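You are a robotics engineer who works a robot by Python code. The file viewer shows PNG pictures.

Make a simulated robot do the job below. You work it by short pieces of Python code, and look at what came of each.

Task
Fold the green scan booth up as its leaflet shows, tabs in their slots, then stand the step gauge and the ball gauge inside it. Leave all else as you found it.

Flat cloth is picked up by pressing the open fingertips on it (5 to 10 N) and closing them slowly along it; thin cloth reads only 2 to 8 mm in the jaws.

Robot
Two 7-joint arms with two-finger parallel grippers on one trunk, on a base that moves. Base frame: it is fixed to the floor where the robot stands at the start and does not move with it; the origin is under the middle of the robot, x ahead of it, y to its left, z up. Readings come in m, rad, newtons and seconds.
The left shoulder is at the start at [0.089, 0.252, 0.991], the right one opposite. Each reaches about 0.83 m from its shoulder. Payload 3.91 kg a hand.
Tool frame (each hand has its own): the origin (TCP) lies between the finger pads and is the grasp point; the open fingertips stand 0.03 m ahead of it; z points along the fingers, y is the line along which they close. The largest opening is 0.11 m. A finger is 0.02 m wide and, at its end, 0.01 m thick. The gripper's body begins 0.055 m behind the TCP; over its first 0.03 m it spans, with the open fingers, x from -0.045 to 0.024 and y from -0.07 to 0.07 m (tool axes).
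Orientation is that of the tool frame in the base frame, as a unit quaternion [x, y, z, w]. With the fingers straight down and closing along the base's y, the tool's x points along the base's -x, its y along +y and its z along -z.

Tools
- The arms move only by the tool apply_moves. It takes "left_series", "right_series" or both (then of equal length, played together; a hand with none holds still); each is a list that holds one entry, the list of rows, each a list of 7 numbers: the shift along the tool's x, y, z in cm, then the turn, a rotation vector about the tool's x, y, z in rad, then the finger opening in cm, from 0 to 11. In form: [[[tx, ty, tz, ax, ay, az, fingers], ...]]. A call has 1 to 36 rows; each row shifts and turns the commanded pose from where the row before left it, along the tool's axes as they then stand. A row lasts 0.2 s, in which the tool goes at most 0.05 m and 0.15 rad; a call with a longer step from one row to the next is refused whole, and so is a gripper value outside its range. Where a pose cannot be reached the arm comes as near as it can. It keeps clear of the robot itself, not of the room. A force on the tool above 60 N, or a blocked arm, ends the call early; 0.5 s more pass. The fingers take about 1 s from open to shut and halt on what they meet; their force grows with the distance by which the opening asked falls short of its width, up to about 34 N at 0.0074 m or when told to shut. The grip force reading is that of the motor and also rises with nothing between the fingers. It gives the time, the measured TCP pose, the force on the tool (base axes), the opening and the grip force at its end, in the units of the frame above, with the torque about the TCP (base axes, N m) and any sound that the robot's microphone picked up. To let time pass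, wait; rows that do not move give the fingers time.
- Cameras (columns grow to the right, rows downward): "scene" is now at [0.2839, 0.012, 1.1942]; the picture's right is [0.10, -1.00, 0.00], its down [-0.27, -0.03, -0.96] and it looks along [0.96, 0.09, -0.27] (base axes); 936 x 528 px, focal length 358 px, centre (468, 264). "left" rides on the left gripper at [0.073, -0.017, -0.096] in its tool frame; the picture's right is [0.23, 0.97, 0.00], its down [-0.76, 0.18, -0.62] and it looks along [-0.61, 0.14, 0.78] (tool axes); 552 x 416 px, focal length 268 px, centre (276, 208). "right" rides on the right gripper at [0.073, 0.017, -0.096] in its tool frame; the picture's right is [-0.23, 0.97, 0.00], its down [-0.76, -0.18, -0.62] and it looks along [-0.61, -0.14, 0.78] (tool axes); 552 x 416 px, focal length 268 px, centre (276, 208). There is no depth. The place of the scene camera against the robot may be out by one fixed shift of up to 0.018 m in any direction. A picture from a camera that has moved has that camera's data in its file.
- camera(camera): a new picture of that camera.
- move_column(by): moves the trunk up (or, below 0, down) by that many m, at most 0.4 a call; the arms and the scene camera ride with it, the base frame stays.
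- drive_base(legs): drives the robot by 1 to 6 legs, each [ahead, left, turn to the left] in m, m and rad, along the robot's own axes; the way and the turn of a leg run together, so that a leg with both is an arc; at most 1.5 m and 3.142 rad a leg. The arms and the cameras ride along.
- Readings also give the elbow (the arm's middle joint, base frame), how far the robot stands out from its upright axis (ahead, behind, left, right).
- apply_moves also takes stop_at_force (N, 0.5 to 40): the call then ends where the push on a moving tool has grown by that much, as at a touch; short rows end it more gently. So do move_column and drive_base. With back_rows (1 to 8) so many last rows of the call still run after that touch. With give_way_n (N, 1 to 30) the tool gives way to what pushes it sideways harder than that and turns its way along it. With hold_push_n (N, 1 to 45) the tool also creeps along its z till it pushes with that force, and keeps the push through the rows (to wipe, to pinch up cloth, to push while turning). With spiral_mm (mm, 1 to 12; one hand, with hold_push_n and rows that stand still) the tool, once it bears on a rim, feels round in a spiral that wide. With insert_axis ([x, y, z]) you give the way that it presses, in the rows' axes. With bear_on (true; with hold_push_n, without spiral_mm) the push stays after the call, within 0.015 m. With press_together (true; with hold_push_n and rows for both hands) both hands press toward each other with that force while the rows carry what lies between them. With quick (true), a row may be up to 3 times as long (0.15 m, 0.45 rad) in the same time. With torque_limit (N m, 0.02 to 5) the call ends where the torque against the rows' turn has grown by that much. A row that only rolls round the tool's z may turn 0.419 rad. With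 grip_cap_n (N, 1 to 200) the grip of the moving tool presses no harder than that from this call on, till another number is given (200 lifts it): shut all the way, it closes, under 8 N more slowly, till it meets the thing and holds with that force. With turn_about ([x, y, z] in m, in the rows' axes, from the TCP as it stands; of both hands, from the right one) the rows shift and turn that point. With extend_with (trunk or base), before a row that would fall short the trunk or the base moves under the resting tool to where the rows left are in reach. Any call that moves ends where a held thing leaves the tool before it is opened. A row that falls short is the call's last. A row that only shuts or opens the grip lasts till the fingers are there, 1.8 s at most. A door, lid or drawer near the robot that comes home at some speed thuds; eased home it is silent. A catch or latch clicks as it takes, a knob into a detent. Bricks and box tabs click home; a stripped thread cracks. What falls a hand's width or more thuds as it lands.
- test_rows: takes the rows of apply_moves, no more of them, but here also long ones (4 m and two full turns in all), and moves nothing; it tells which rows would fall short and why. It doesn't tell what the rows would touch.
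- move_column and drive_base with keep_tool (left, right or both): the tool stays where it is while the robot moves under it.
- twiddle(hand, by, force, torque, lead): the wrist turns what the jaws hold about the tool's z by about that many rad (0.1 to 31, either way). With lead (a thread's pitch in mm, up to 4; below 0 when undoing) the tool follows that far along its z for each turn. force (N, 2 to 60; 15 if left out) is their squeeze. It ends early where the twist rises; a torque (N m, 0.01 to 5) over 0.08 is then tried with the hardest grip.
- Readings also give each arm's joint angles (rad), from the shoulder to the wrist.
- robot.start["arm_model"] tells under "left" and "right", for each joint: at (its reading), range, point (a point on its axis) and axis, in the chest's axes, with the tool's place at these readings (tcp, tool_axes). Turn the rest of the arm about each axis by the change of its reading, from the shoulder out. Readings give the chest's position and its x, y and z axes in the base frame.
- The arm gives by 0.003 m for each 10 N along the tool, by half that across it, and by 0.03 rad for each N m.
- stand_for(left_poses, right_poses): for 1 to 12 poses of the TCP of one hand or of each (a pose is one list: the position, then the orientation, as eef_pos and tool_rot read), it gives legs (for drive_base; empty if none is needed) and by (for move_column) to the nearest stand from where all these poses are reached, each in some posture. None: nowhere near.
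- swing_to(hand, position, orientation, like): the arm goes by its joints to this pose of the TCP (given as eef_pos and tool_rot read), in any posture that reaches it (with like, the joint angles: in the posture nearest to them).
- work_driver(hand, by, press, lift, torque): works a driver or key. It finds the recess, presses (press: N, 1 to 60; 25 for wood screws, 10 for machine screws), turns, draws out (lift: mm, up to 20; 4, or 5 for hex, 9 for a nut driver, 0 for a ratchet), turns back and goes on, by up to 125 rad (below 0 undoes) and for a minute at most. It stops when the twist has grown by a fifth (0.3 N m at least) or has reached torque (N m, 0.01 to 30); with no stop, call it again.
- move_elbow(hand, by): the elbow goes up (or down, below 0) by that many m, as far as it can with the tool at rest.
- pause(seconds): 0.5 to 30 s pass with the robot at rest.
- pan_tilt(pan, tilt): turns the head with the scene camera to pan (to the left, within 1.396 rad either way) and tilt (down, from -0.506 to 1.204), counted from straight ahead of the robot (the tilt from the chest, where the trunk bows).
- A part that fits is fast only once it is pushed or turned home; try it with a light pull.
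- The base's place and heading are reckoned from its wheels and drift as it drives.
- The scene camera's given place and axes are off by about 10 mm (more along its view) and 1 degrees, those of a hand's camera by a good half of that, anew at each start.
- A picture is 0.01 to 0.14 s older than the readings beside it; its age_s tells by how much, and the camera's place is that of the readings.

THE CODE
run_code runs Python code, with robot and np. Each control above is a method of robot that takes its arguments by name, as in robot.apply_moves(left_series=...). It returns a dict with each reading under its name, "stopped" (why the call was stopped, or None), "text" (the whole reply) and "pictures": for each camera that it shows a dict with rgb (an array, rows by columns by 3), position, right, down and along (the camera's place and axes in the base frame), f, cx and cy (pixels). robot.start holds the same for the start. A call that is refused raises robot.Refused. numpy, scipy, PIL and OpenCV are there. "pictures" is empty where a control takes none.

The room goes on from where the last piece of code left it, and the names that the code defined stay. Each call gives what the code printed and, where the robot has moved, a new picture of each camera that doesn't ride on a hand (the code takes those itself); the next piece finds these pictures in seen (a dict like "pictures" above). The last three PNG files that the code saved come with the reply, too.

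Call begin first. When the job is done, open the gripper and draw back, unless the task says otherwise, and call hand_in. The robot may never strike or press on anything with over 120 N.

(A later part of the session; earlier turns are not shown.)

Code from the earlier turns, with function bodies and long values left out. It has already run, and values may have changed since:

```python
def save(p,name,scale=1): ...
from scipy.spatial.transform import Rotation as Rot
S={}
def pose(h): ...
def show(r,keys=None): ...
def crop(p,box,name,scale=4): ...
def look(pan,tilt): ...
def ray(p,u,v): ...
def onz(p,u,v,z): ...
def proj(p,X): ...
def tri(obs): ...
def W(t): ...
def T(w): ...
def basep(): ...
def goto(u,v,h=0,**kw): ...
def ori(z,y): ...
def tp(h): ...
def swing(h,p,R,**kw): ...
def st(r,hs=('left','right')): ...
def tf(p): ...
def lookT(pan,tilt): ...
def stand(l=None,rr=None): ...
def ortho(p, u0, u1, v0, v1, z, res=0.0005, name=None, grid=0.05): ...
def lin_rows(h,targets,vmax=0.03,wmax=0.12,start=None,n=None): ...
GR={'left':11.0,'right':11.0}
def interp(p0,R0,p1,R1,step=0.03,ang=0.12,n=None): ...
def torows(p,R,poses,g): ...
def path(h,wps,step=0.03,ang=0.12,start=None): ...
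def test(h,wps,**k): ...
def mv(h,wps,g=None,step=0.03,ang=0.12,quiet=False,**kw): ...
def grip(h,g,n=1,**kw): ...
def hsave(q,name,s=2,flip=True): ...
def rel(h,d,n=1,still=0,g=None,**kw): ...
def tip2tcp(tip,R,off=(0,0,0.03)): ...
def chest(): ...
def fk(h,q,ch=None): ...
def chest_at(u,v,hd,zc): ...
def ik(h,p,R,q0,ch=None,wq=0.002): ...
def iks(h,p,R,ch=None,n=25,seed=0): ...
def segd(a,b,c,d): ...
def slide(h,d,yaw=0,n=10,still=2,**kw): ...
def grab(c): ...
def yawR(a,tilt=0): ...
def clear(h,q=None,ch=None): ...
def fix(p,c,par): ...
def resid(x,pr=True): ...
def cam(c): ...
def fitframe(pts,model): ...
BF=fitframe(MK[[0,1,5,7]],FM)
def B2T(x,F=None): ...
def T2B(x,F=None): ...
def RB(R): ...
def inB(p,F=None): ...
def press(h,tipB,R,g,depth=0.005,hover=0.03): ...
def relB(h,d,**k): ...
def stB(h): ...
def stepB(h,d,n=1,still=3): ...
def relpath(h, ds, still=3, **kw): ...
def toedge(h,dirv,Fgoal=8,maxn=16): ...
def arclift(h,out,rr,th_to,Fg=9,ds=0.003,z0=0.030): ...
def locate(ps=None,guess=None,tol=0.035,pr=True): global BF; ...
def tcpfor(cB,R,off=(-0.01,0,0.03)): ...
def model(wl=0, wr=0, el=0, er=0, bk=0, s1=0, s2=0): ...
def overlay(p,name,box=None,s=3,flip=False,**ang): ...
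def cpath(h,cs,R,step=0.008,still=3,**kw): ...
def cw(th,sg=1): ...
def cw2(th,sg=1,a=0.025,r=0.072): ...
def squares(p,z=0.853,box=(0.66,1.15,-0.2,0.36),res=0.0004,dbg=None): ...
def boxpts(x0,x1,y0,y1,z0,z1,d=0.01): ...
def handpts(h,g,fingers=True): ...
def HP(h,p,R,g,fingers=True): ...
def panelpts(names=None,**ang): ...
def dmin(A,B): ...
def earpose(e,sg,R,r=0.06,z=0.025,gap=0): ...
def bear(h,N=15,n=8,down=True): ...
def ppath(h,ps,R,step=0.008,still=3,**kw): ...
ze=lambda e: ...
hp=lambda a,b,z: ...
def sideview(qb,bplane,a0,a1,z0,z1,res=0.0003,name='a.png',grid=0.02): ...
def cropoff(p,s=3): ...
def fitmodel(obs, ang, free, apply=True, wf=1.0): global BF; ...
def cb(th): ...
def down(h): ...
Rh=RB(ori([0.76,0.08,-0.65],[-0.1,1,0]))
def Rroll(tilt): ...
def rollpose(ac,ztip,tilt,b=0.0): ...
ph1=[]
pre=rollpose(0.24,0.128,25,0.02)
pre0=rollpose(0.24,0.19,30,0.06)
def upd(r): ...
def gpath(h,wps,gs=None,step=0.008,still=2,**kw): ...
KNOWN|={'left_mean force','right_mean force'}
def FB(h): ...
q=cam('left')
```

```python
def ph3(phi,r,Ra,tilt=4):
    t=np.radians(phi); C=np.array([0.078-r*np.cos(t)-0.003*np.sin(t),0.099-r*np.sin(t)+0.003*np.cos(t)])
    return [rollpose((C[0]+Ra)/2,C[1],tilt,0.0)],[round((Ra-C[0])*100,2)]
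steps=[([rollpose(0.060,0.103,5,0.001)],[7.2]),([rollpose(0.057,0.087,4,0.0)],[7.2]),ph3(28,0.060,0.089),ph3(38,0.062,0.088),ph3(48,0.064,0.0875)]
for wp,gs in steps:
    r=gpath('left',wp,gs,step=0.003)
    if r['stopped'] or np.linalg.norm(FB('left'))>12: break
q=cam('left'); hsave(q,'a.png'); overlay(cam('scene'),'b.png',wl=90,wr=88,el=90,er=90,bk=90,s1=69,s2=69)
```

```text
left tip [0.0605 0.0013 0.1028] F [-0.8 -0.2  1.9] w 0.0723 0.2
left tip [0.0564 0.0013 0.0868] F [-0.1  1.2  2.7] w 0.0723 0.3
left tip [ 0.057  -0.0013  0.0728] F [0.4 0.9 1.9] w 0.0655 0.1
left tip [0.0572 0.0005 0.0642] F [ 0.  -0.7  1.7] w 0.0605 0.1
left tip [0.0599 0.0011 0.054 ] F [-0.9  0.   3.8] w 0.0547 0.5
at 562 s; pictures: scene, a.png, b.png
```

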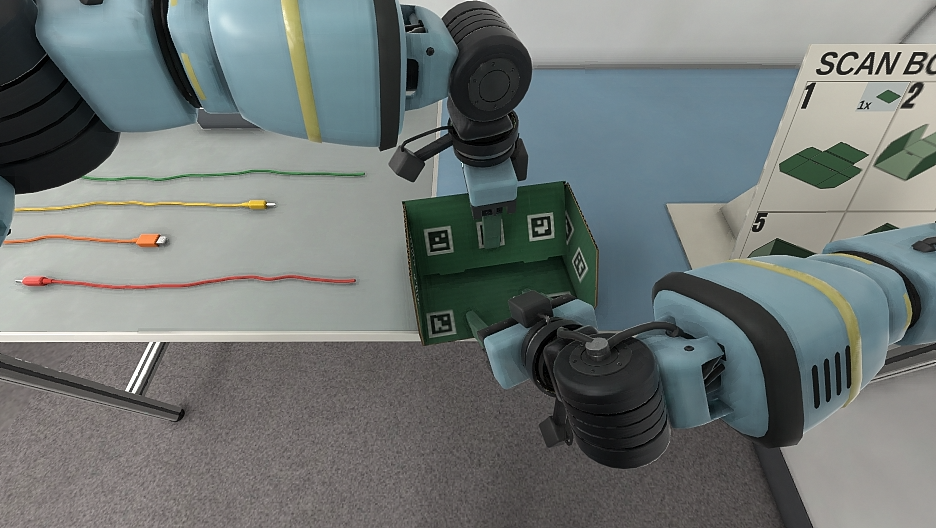

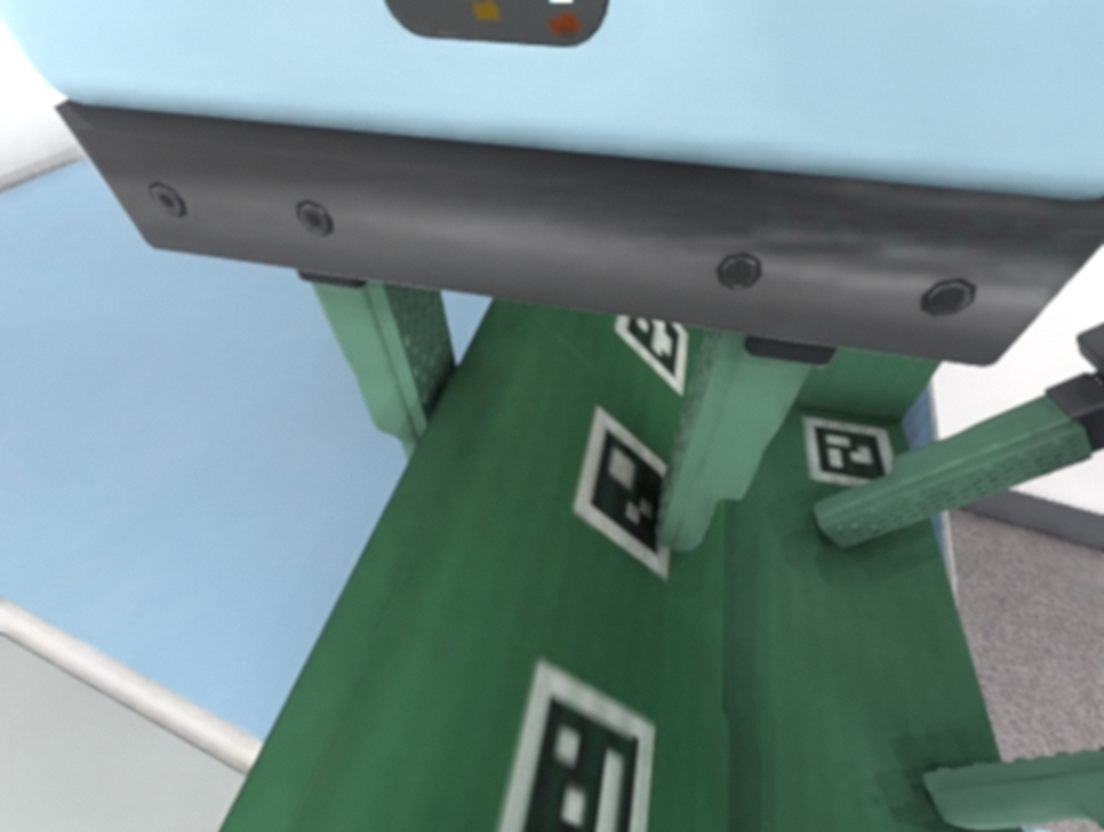

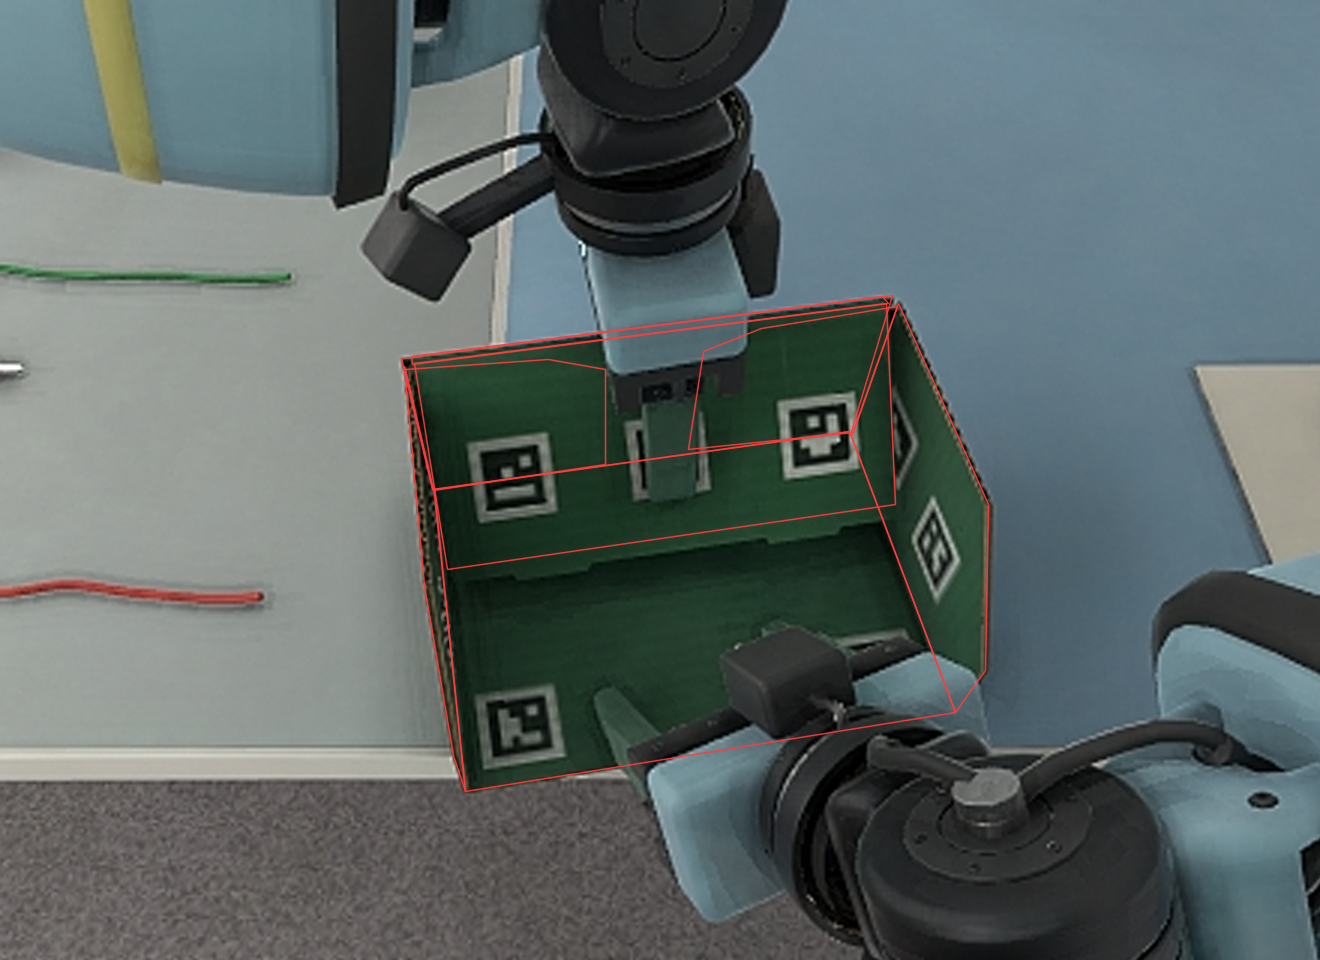

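```python
for wp,gs in [ph3(57,0.066,0.0875,3),ph3(66,0.068,0.0875,2),ph3(73,0.070,0.0875,1),ph3(79,0.071,0.0875,1)]:
    r=gpath('left',wp,gs,step=0.003,still=3)
    if r['stopped'] or np.linalg.norm(FB('left'))>14: break
q=cam('right'); hsave(q,'a.png'); overlay(cam('scene'),'b.png')
```

```text
left tip [ 0.0632 -0.0011  0.0438] F [-2.2 -0.4  0.5] w 0.0481 0.9
left tip [ 0.0682 -0.0001  0.0383] F [-2.2 -0.7  0.2] w 0.0402 0.8
left tip [ 0.0702 -0.0008  0.0336] F [-2.  0.  2.] w 0.0334 0.7
left tip [ 0.0724 -0.0007  0.0336] F [-7.9  0.3  8. ] w 0.0276 8.5
at 568 s; pictures: scene, a.png, b.png
```

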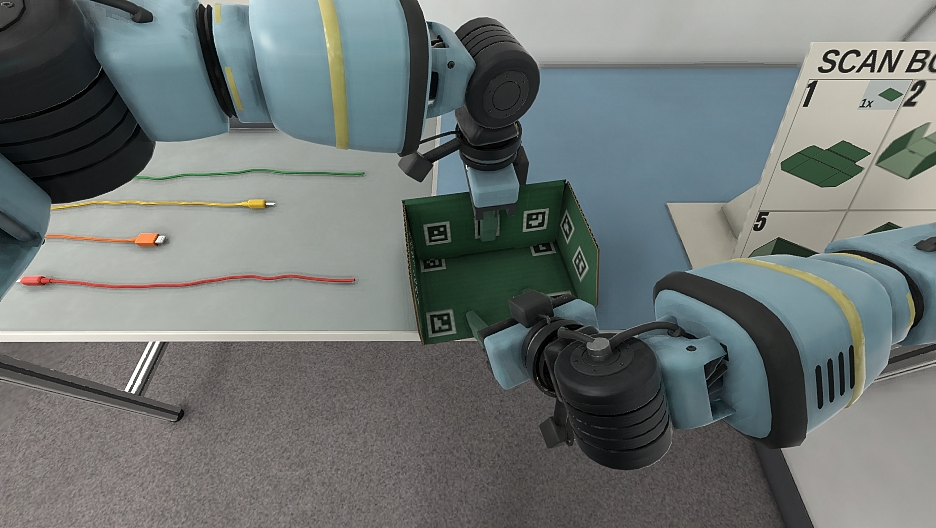

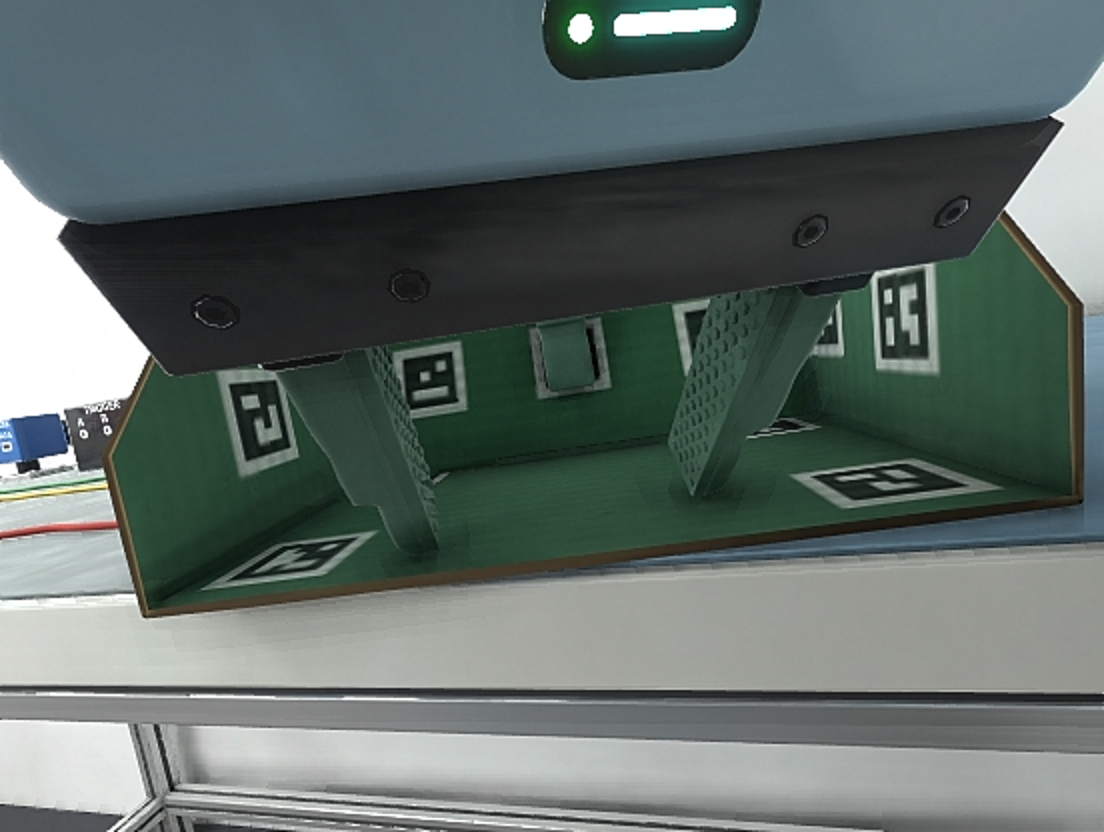

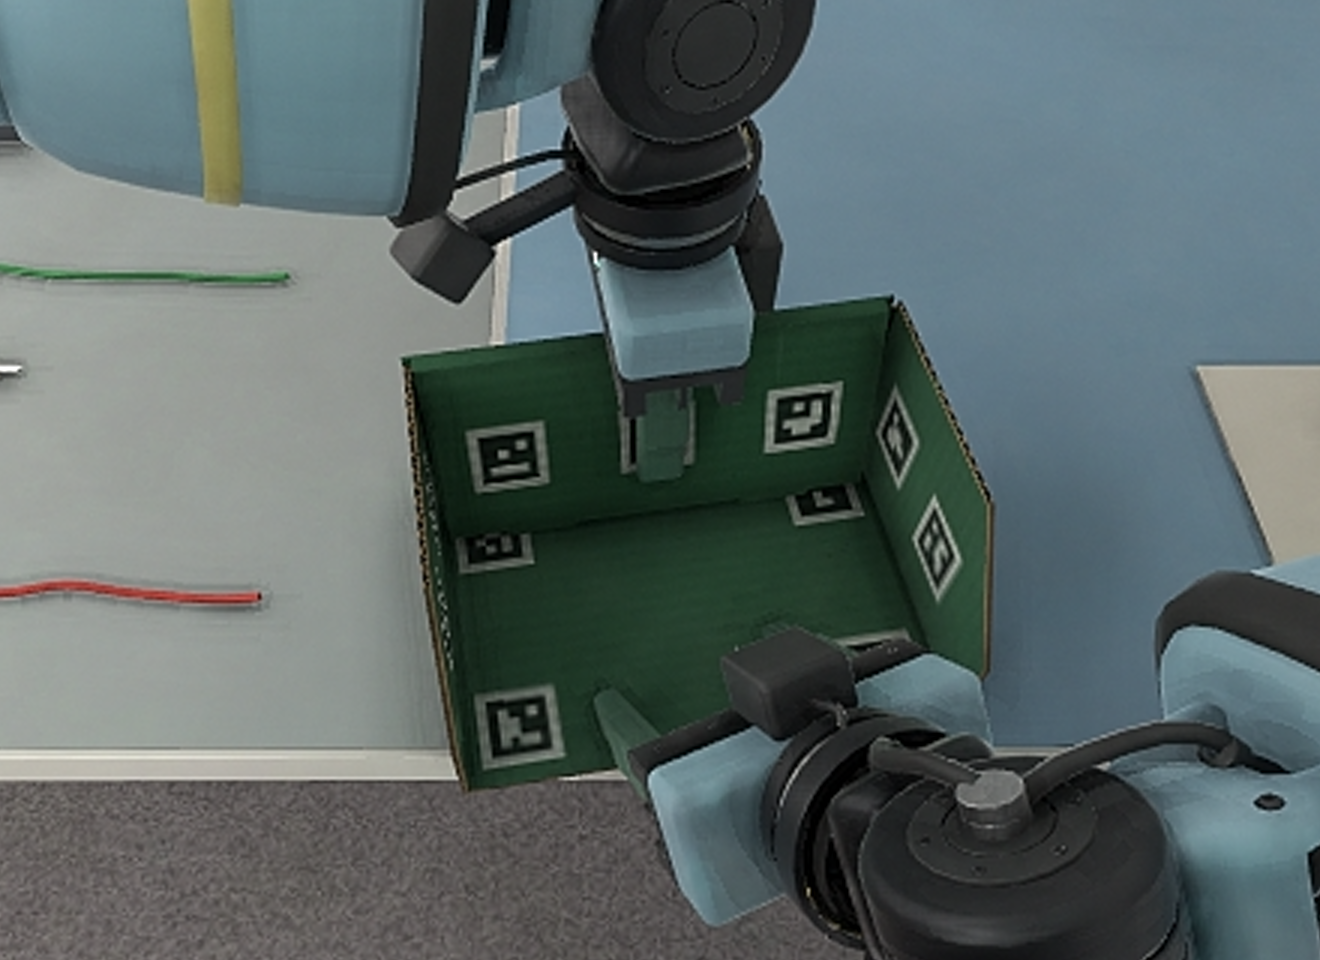

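```python
def stepg(h,d,g,still=3):
    GR[h]=g; r=stepB(h,d,n=1,still=still); print('   w',S[h+'_grip_width'],S[h+'_grasp_force']); return r
g0=GR['left']; print(g0)
stepg('left',[0,0,0.002],g0); stepg('left',[0,0,0.002],g0)
for g in(2.0,1.6):
    f=FB('left'); dz=np.clip((f[2]+1)/2500,-0.001,0.002)
    stepg('left',[0.0015,0,dz],g)
    if np.linalg.norm(FB('left'))>16: break
q=cam('right'); hsave(q,'a.png'); overlay(cam('scene'),'b.png')
```

```text
2.6
left B [ 0.0732 -0.0002  0.0636] F [-7.   0.9  2.4]
   w 0.0272 7.5
left B [ 0.0744 -0.0008  0.0631] F [-5.2 -1.5  0.2]
   w 0.0267 5.4
left B [0.0751 0.0007 0.0639] F [-3.3 -1.   1.3]
   w 0.0239 17.8
left B [ 0.0767 -0.0001  0.0646] F [-6.2 -0.8 -0.1]
   w 0.0221 27.9
at 571 s; pictures: scene, a.png, b.png
```

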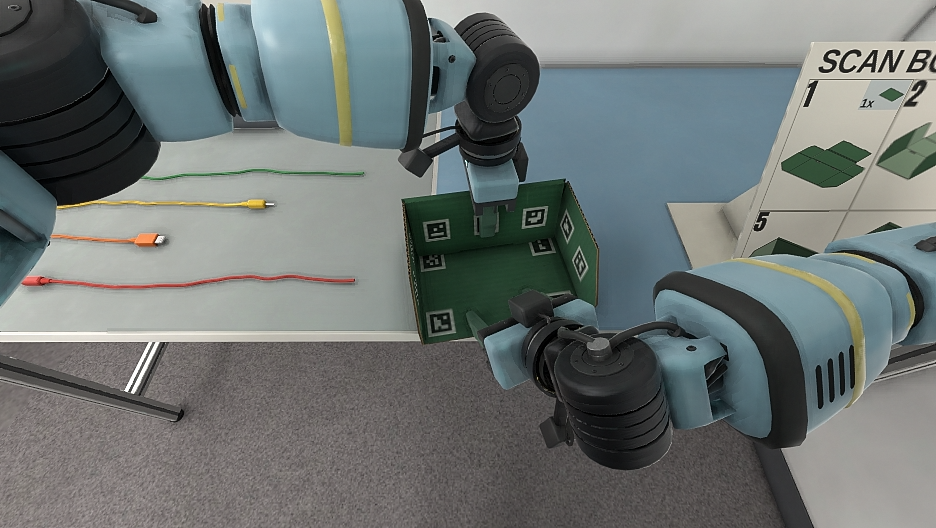

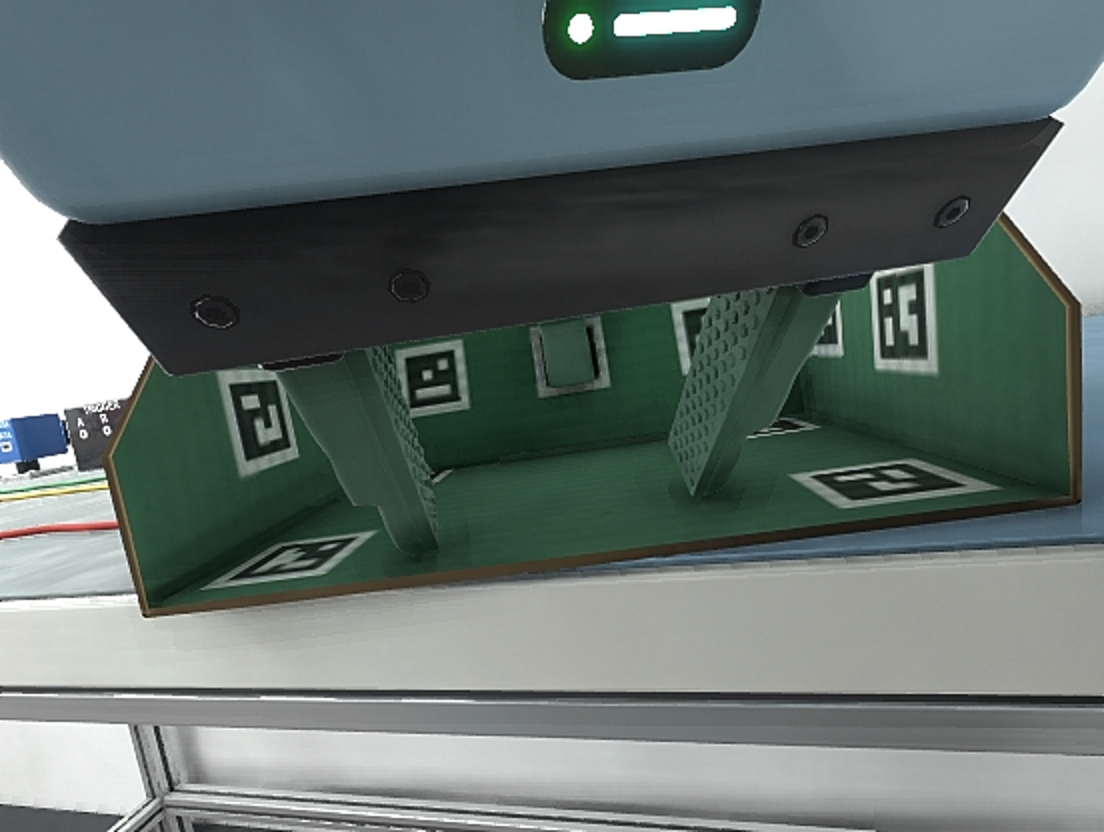

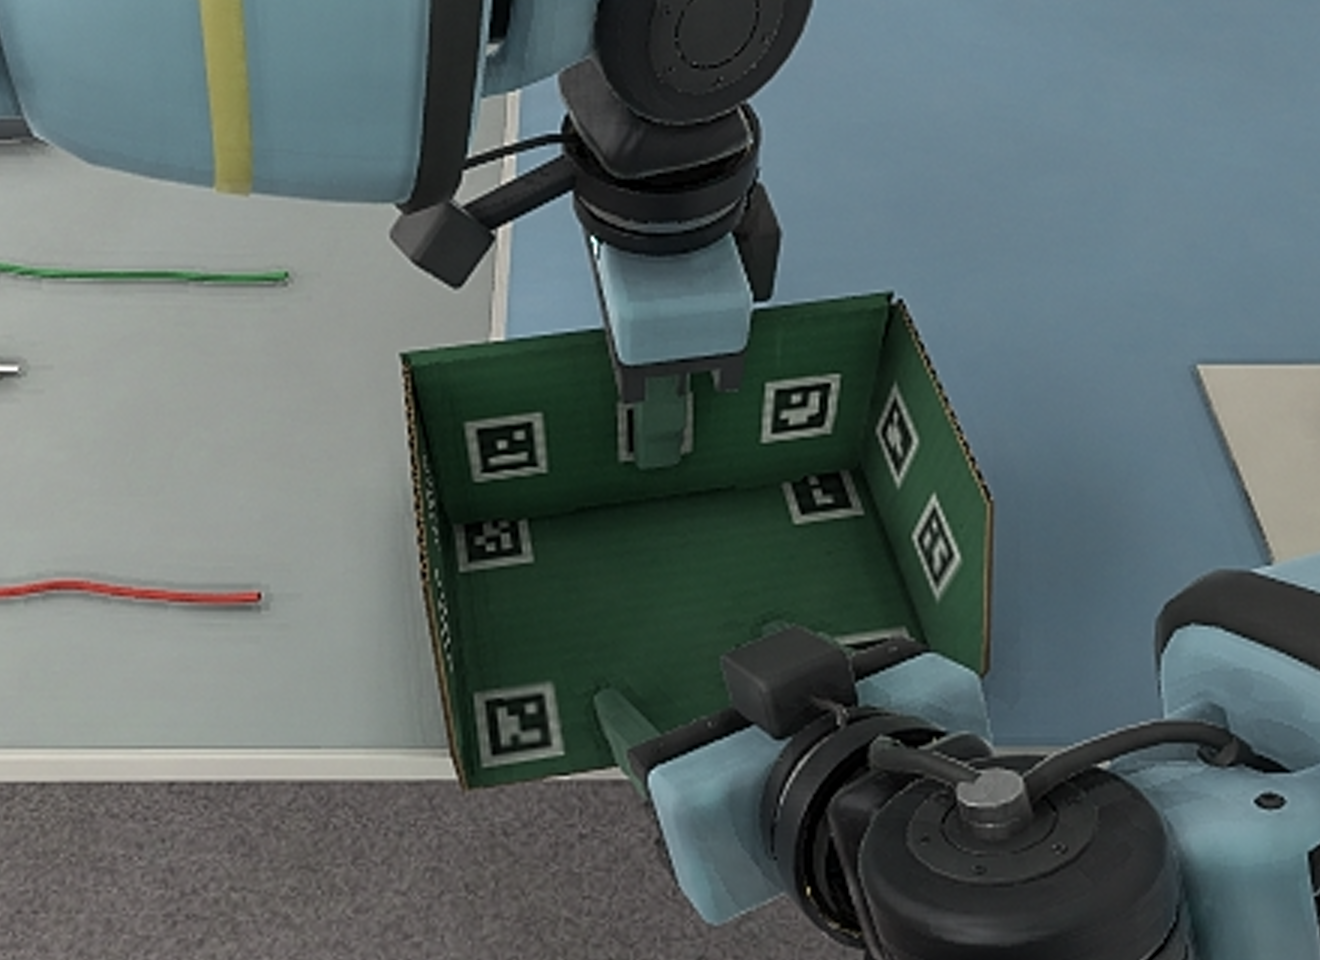

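```python
def tiltpinch(th,d=(0,0,0),g=None,n=3,still=3):
    h='left'
    if g is not None: GR[h]=g
    p,R=tp(h); piv=np.array([0,S['left_grip_width']/2,0.028]); R1=R*Rot.from_rotvec([th,0,0])
    p1=p+R.apply(piv)-R1.apply(piv)+Rot.from_euler('z',BF[2]).apply(d)
    poses=interp(p,R,p1,R1,n=n); poses+=[poses[-1]]*still
    r=upd(robot.apply_moves(left_series=[torows(p,R,poses,GR[h])]))
    if r['stopped']: print(r['stopped'])
    print('tip',np.round(T2B(tp(h)[0]+tp(h)[1].apply([0,0,0.03])),4),'F',np.round(FB(h),1),'w',S[h+'_grip_width'],S[h+'_grasp_force'],'tq',np.round(Rot.from_euler('z',-BF[2]).apply(T(S['left_wrist_torque'])),2)); return r
for i in range(3):
    tiltpinch(0.04,d=(0.0005,0,0))
    if S['left_grip_width']<0.017 or np.linalg.norm(FB('left'))>20: break
q=cam('right'); hsave(q,'a.png'); overlay(cam('scene'),'b.png')
```

```text
tip [ 0.0772 -0.0004  0.0337] F [-5.8 -1.  -0.8] w 0.0194 17.8 tq [-0.01  0.12  0.05]
tip [ 0.0783 -0.0011  0.033 ] F [-3.2 -0.1 -0.7] w 0.0185 12.9 tq [-0.14  0.05  0.16]
tip [ 0.0774 -0.0001  0.0349] F [-3.7 -1.8 -0.9] w 0.0183 11.8 tq [-0.1   0.07  0.03]
at 575 s; pictures: scene, a.png, b.png
```

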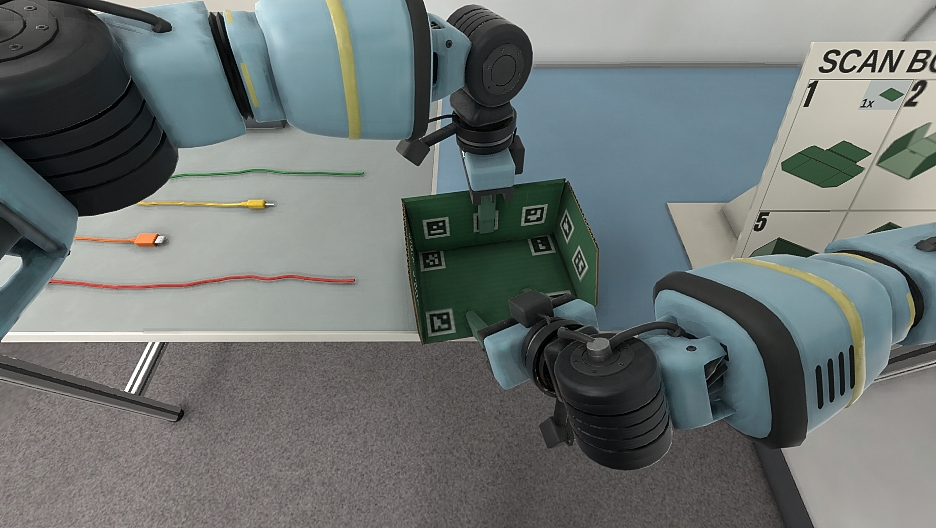

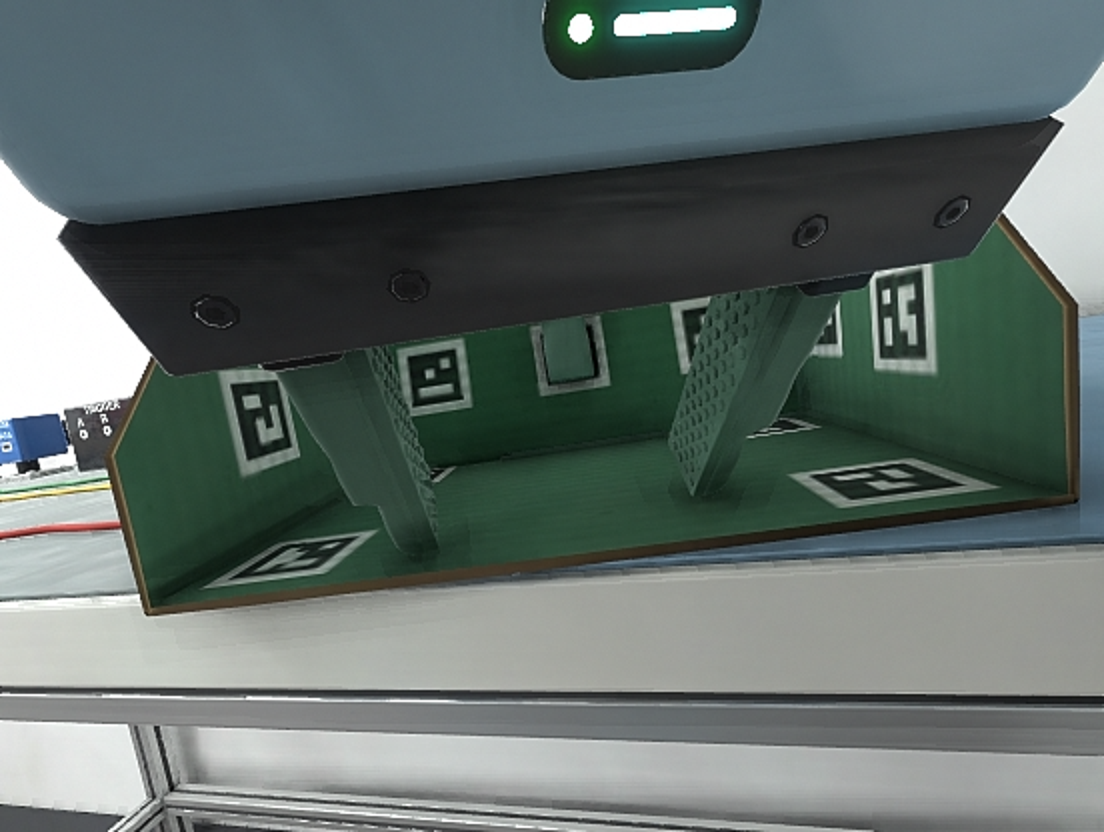

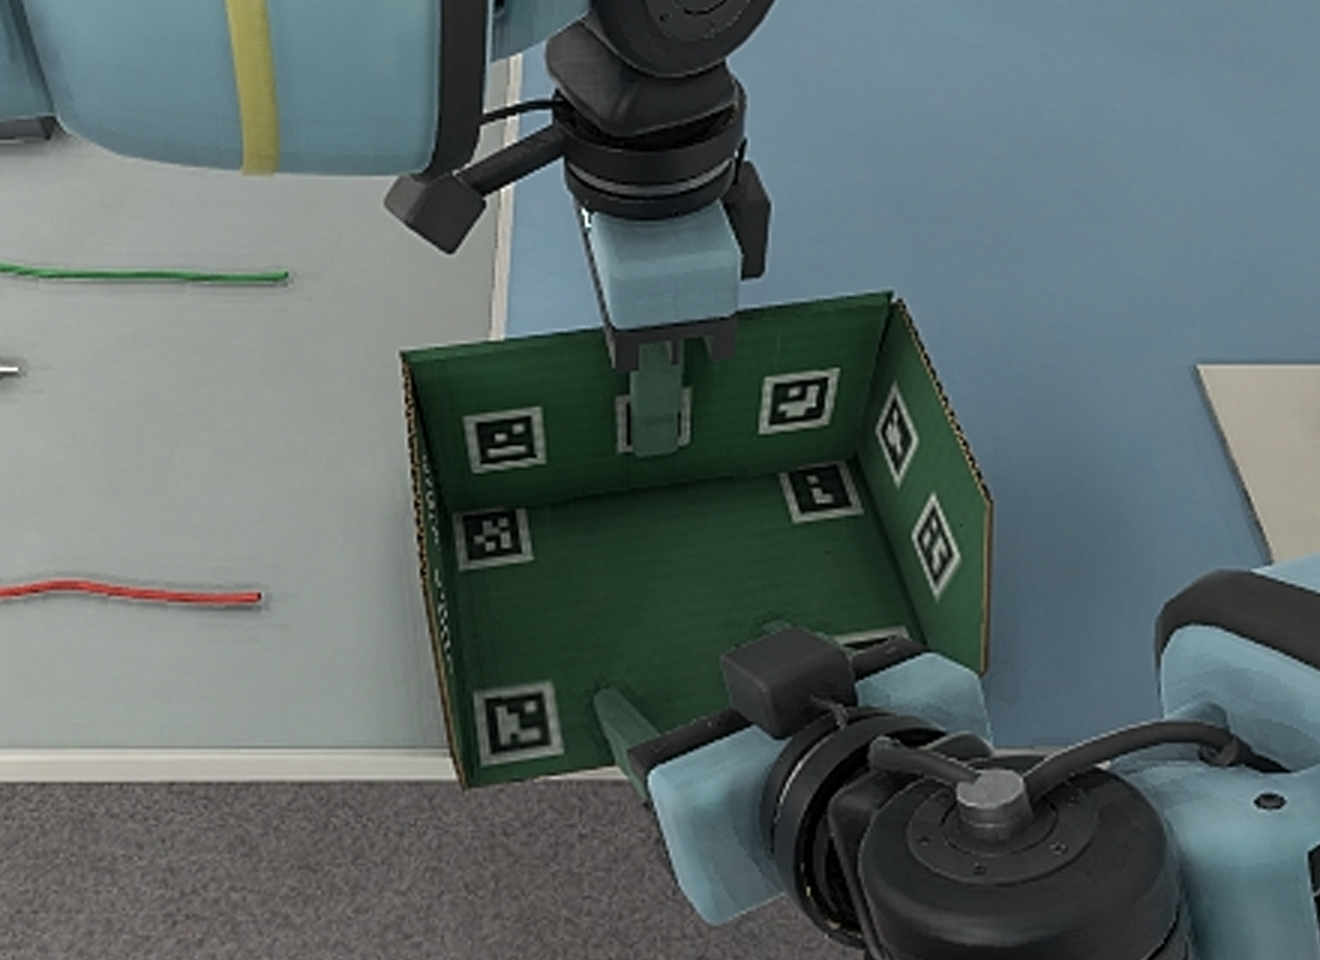

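```python
tiltpinch(0.0,d=(0.0018,0,0),g=1.25)
tiltpinch(-0.03,d=(0.0015,0,0),g=0.9)
q=cam('right'); hsave(q,'a.png'); overlay(cam('scene'),'b.png')
```

```text
tip [ 0.0793 -0.0004  0.0361] F [-4.  -1.6 -0.4] w 0.0164 17.9 tq [-0.01  0.03  0.13]
tip [ 0.0801 -0.0003  0.0364] F [-4.8 -0.5 -0.1] w 0.0151 33.2 tq [0.1  0.23 0.13]
at 578 s; pictures: scene, a.png, b.png
```

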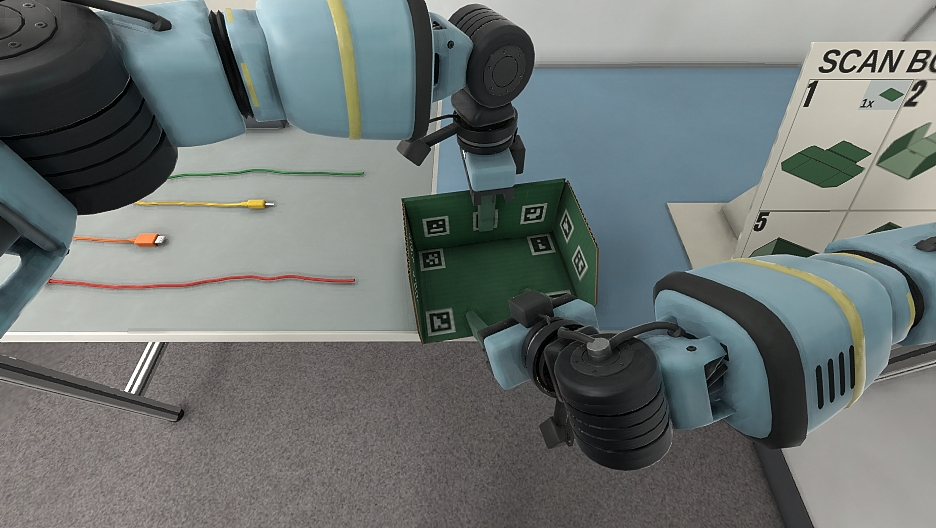

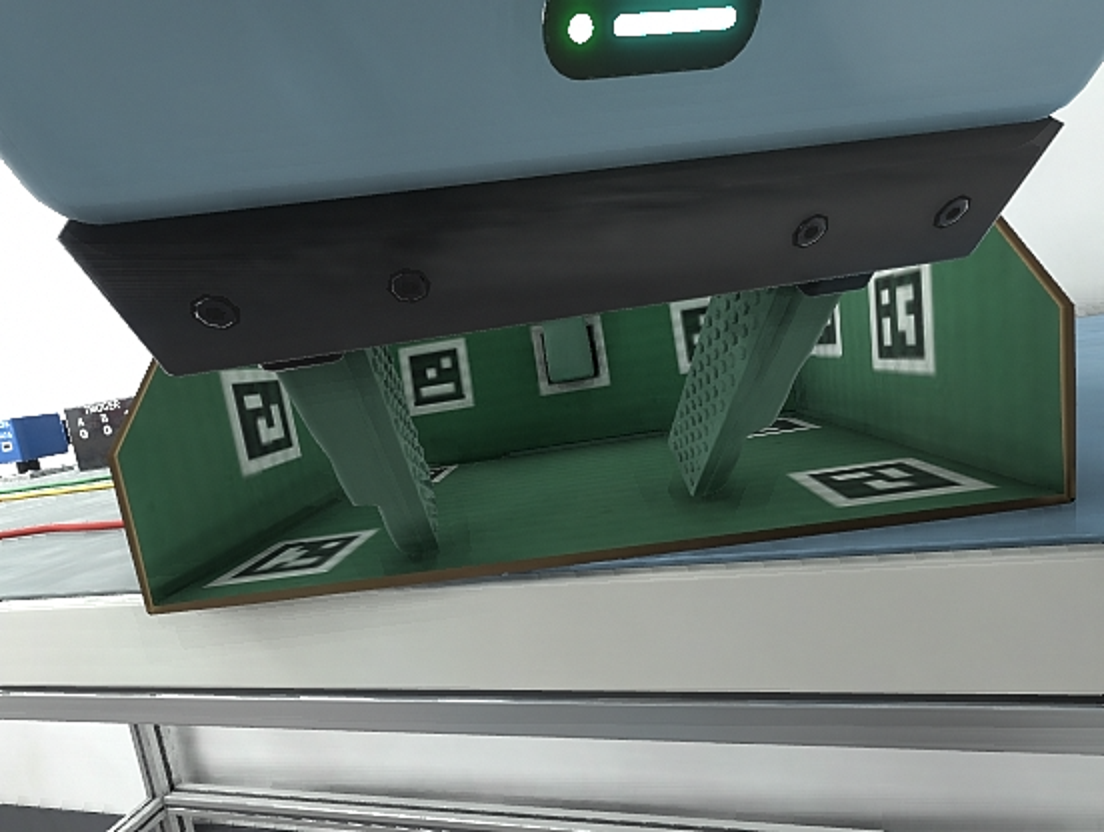

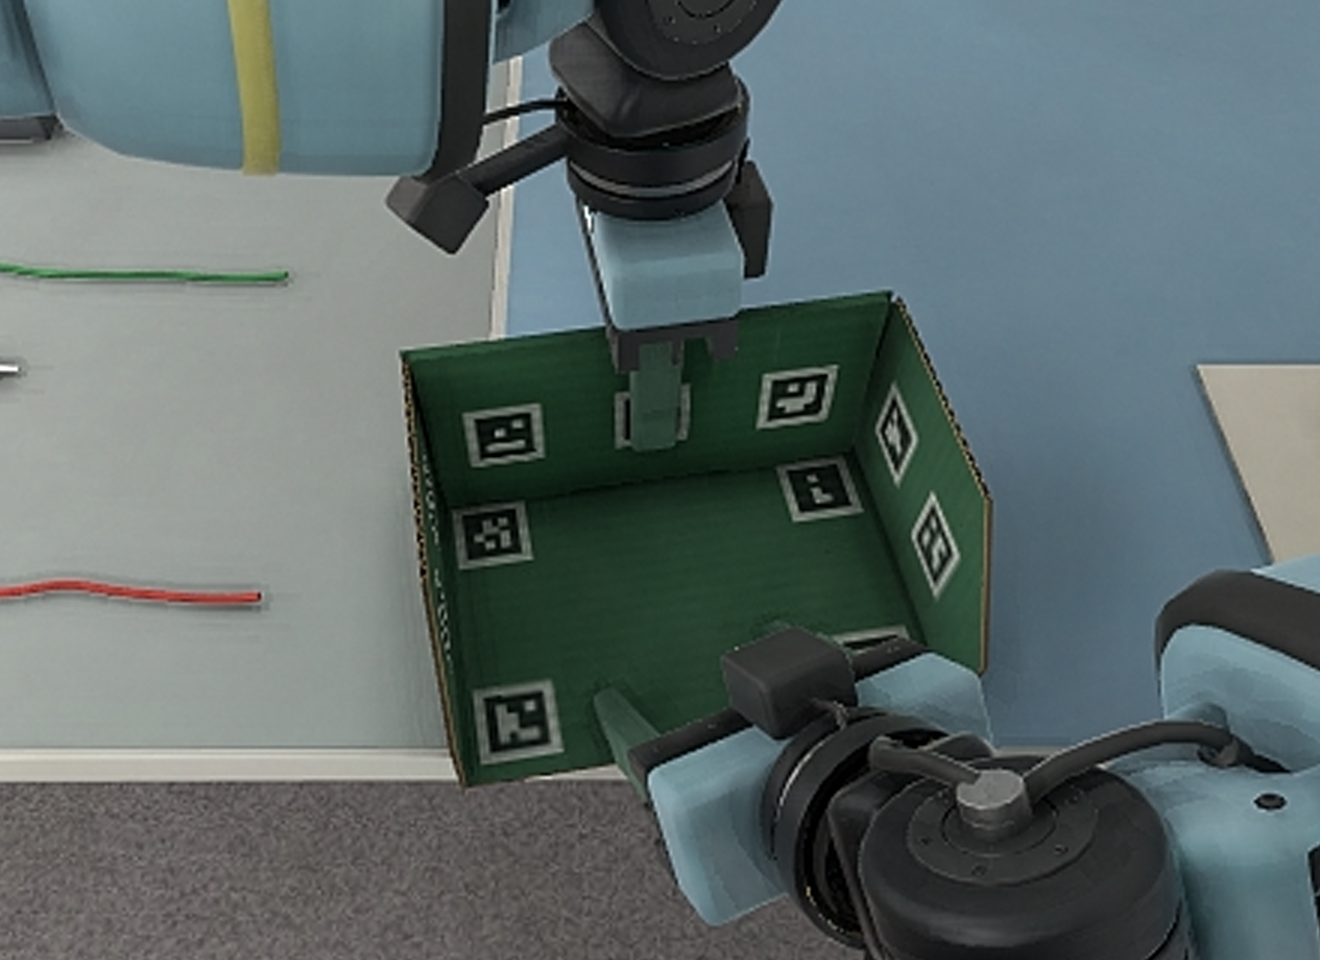

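```python
for i in range(3):
    r=tiltpinch(-0.03,d=(0.0003,0,0),g=0.5)
    if np.linalg.norm(FB('left'))>20: break
print(np.round((Rot.from_euler('z',-BF[2])*tp('left')[1]).as_matrix(),3))
q=cam('right'); hsave(q,'a.png'); overlay(cam('scene'),'b.png')
```

```text
tip [0.0823 0.0001 0.0369] F [-5.5 -1.1  1.1] w 0.0138 34.0 tq [0.15 0.3  0.16]
tip [0.0834 0.0001 0.0371] F [-5.1 -0.1  3.6] w 0.0116 29.2 tq [0.09 0.27 0.09]
tip [0.0837 0.0001 0.0372] F [-2.2 -0.6  2.1] w 0.0115 28.3 tq [0.13 0.42 0.26]
[[ 0.005  1.    -0.016]
 [ 1.    -0.005 -0.014]
 [-0.014 -0.016 -1.   ]]
at 582 s; pictures: scene, a.png, b.png
```

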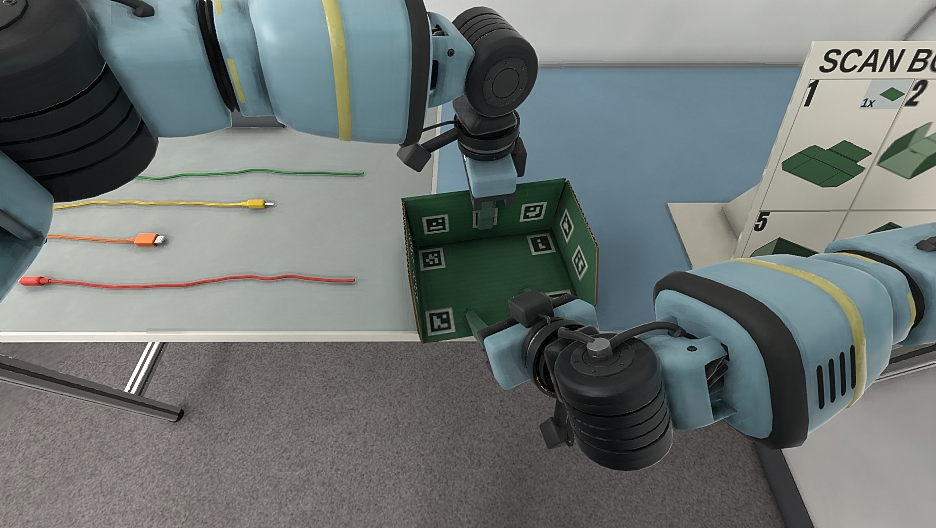

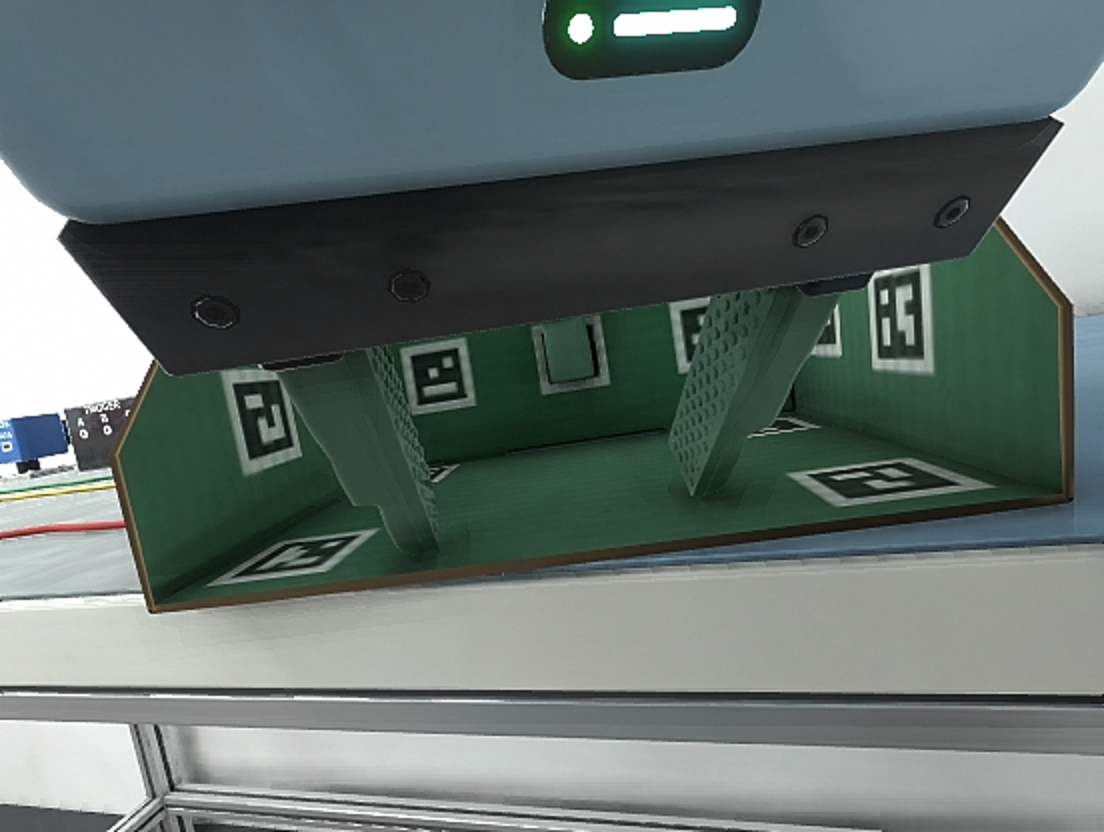

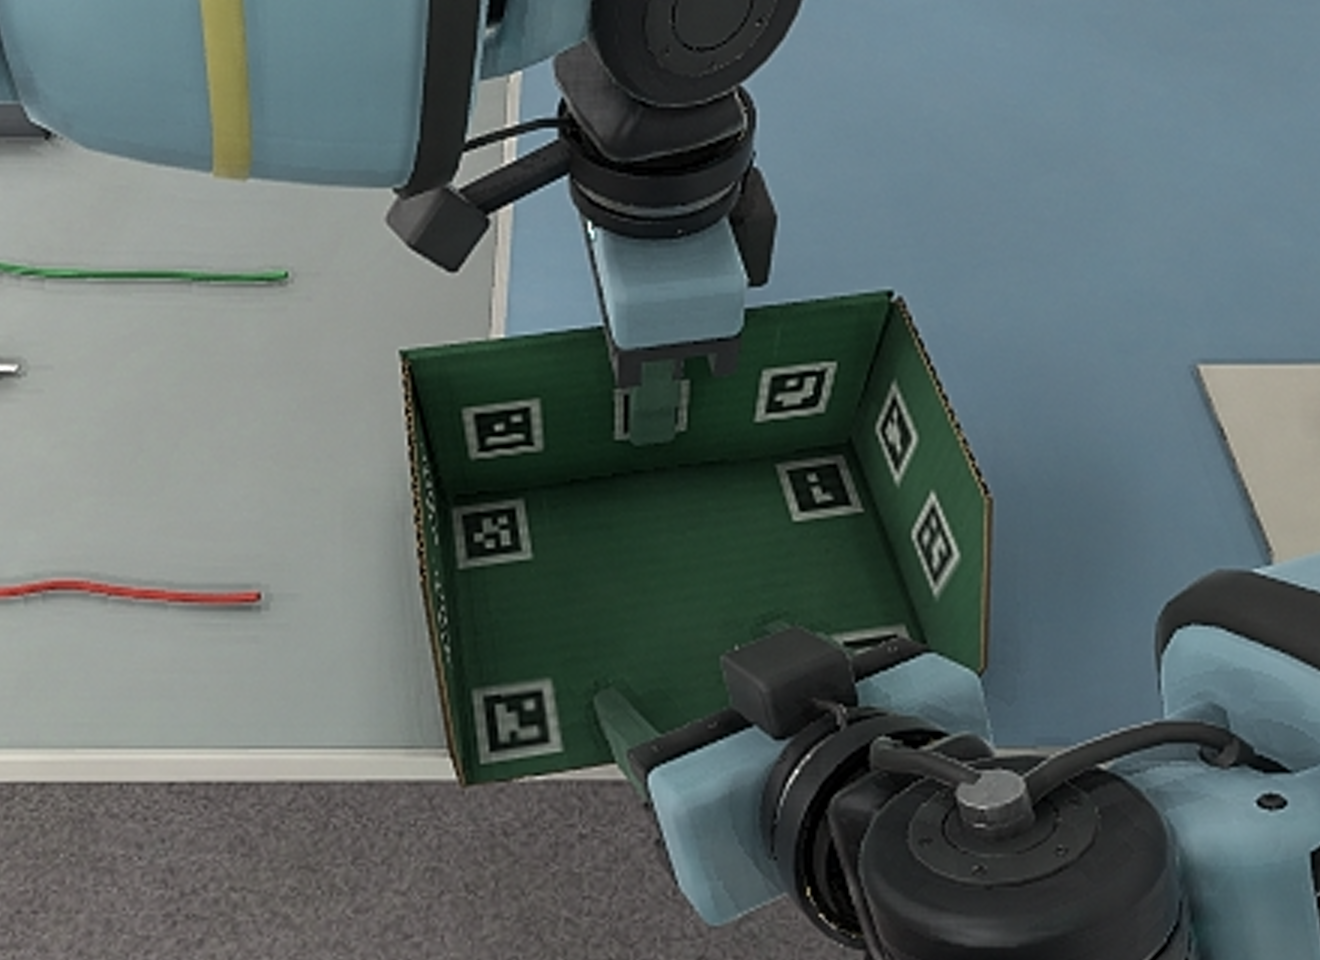

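```python
r=tiltpinch(-0.01,d=(0,0,0),g=1.15,still=5)
print(r['text'])
q=cam('right'); hsave(q,'a.png'); overlay(cam('scene'),'b.png')
```

```text
tip [0.0833 0.0012 0.0342] F [0.2 0.9 0.6] w 0.0121 0.5 tq [-0.    0.03 -0.02]
clock: 584.2
left_eef_pos: [0.6335, 0.5614, 0.9142]
left_tool_rot: [0.411, 0.912, 0.001, 0.009]
left_force: [-0.4, 0.8, 0.6]
left_mean force: [-0.86, -0.16, 0.39]
left_wrist_torque: [-0.02, 0.02, -0.02]
left_grip_width: 0.0121
left_grasp_force: 0.5
left_joint angles: [2.096, 0.059, -1.834, 1.283, 1.717, -1.33, -0.216]
left_elbow: [0.3713, 0.7139, 1.1676]
right_eef_pos: [0.5288, 0.4604, 0.8787]
right_tool_rot: [-0.435, 0.81, 0.186, 0.346]
right_force: [-0.7, -0.7, 25.9]
right_mean force: [-0.25, -0.01, 25.75]
right_still pressing with: 25
right_wrist_torque: [0.21, -0.33, -0.01]
right_grip_width: 0.0697
right_grasp_force: 0.1
right_joint angles: [1.77, 0.565, -1.902, 2.417, 0.264, -1.428, 1.625]
right_elbow: [0.6793, 0.1363, 1.0673]
left joints allow a turn about the tool's z of: [2.793, -3.316]
trunk travel left (down, up): [-0.412, 0.103]
robot x, y, heading: [0.1693, 0.3004, 0.565]
stands out: [0.591, 0.287, 0.316, 0.476]
chest position: [0.204, 0.3217, 1.1581]
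chest axes: [[0.7618, 0.4835, -0.431], [-0.5359, 0.8443, -0.0002], [0.3638, 0.2312, 0.9023]]
head pan, tilt: [0.0, 1.0]
at 584 s; pictures: scene, a.png, b.png
```

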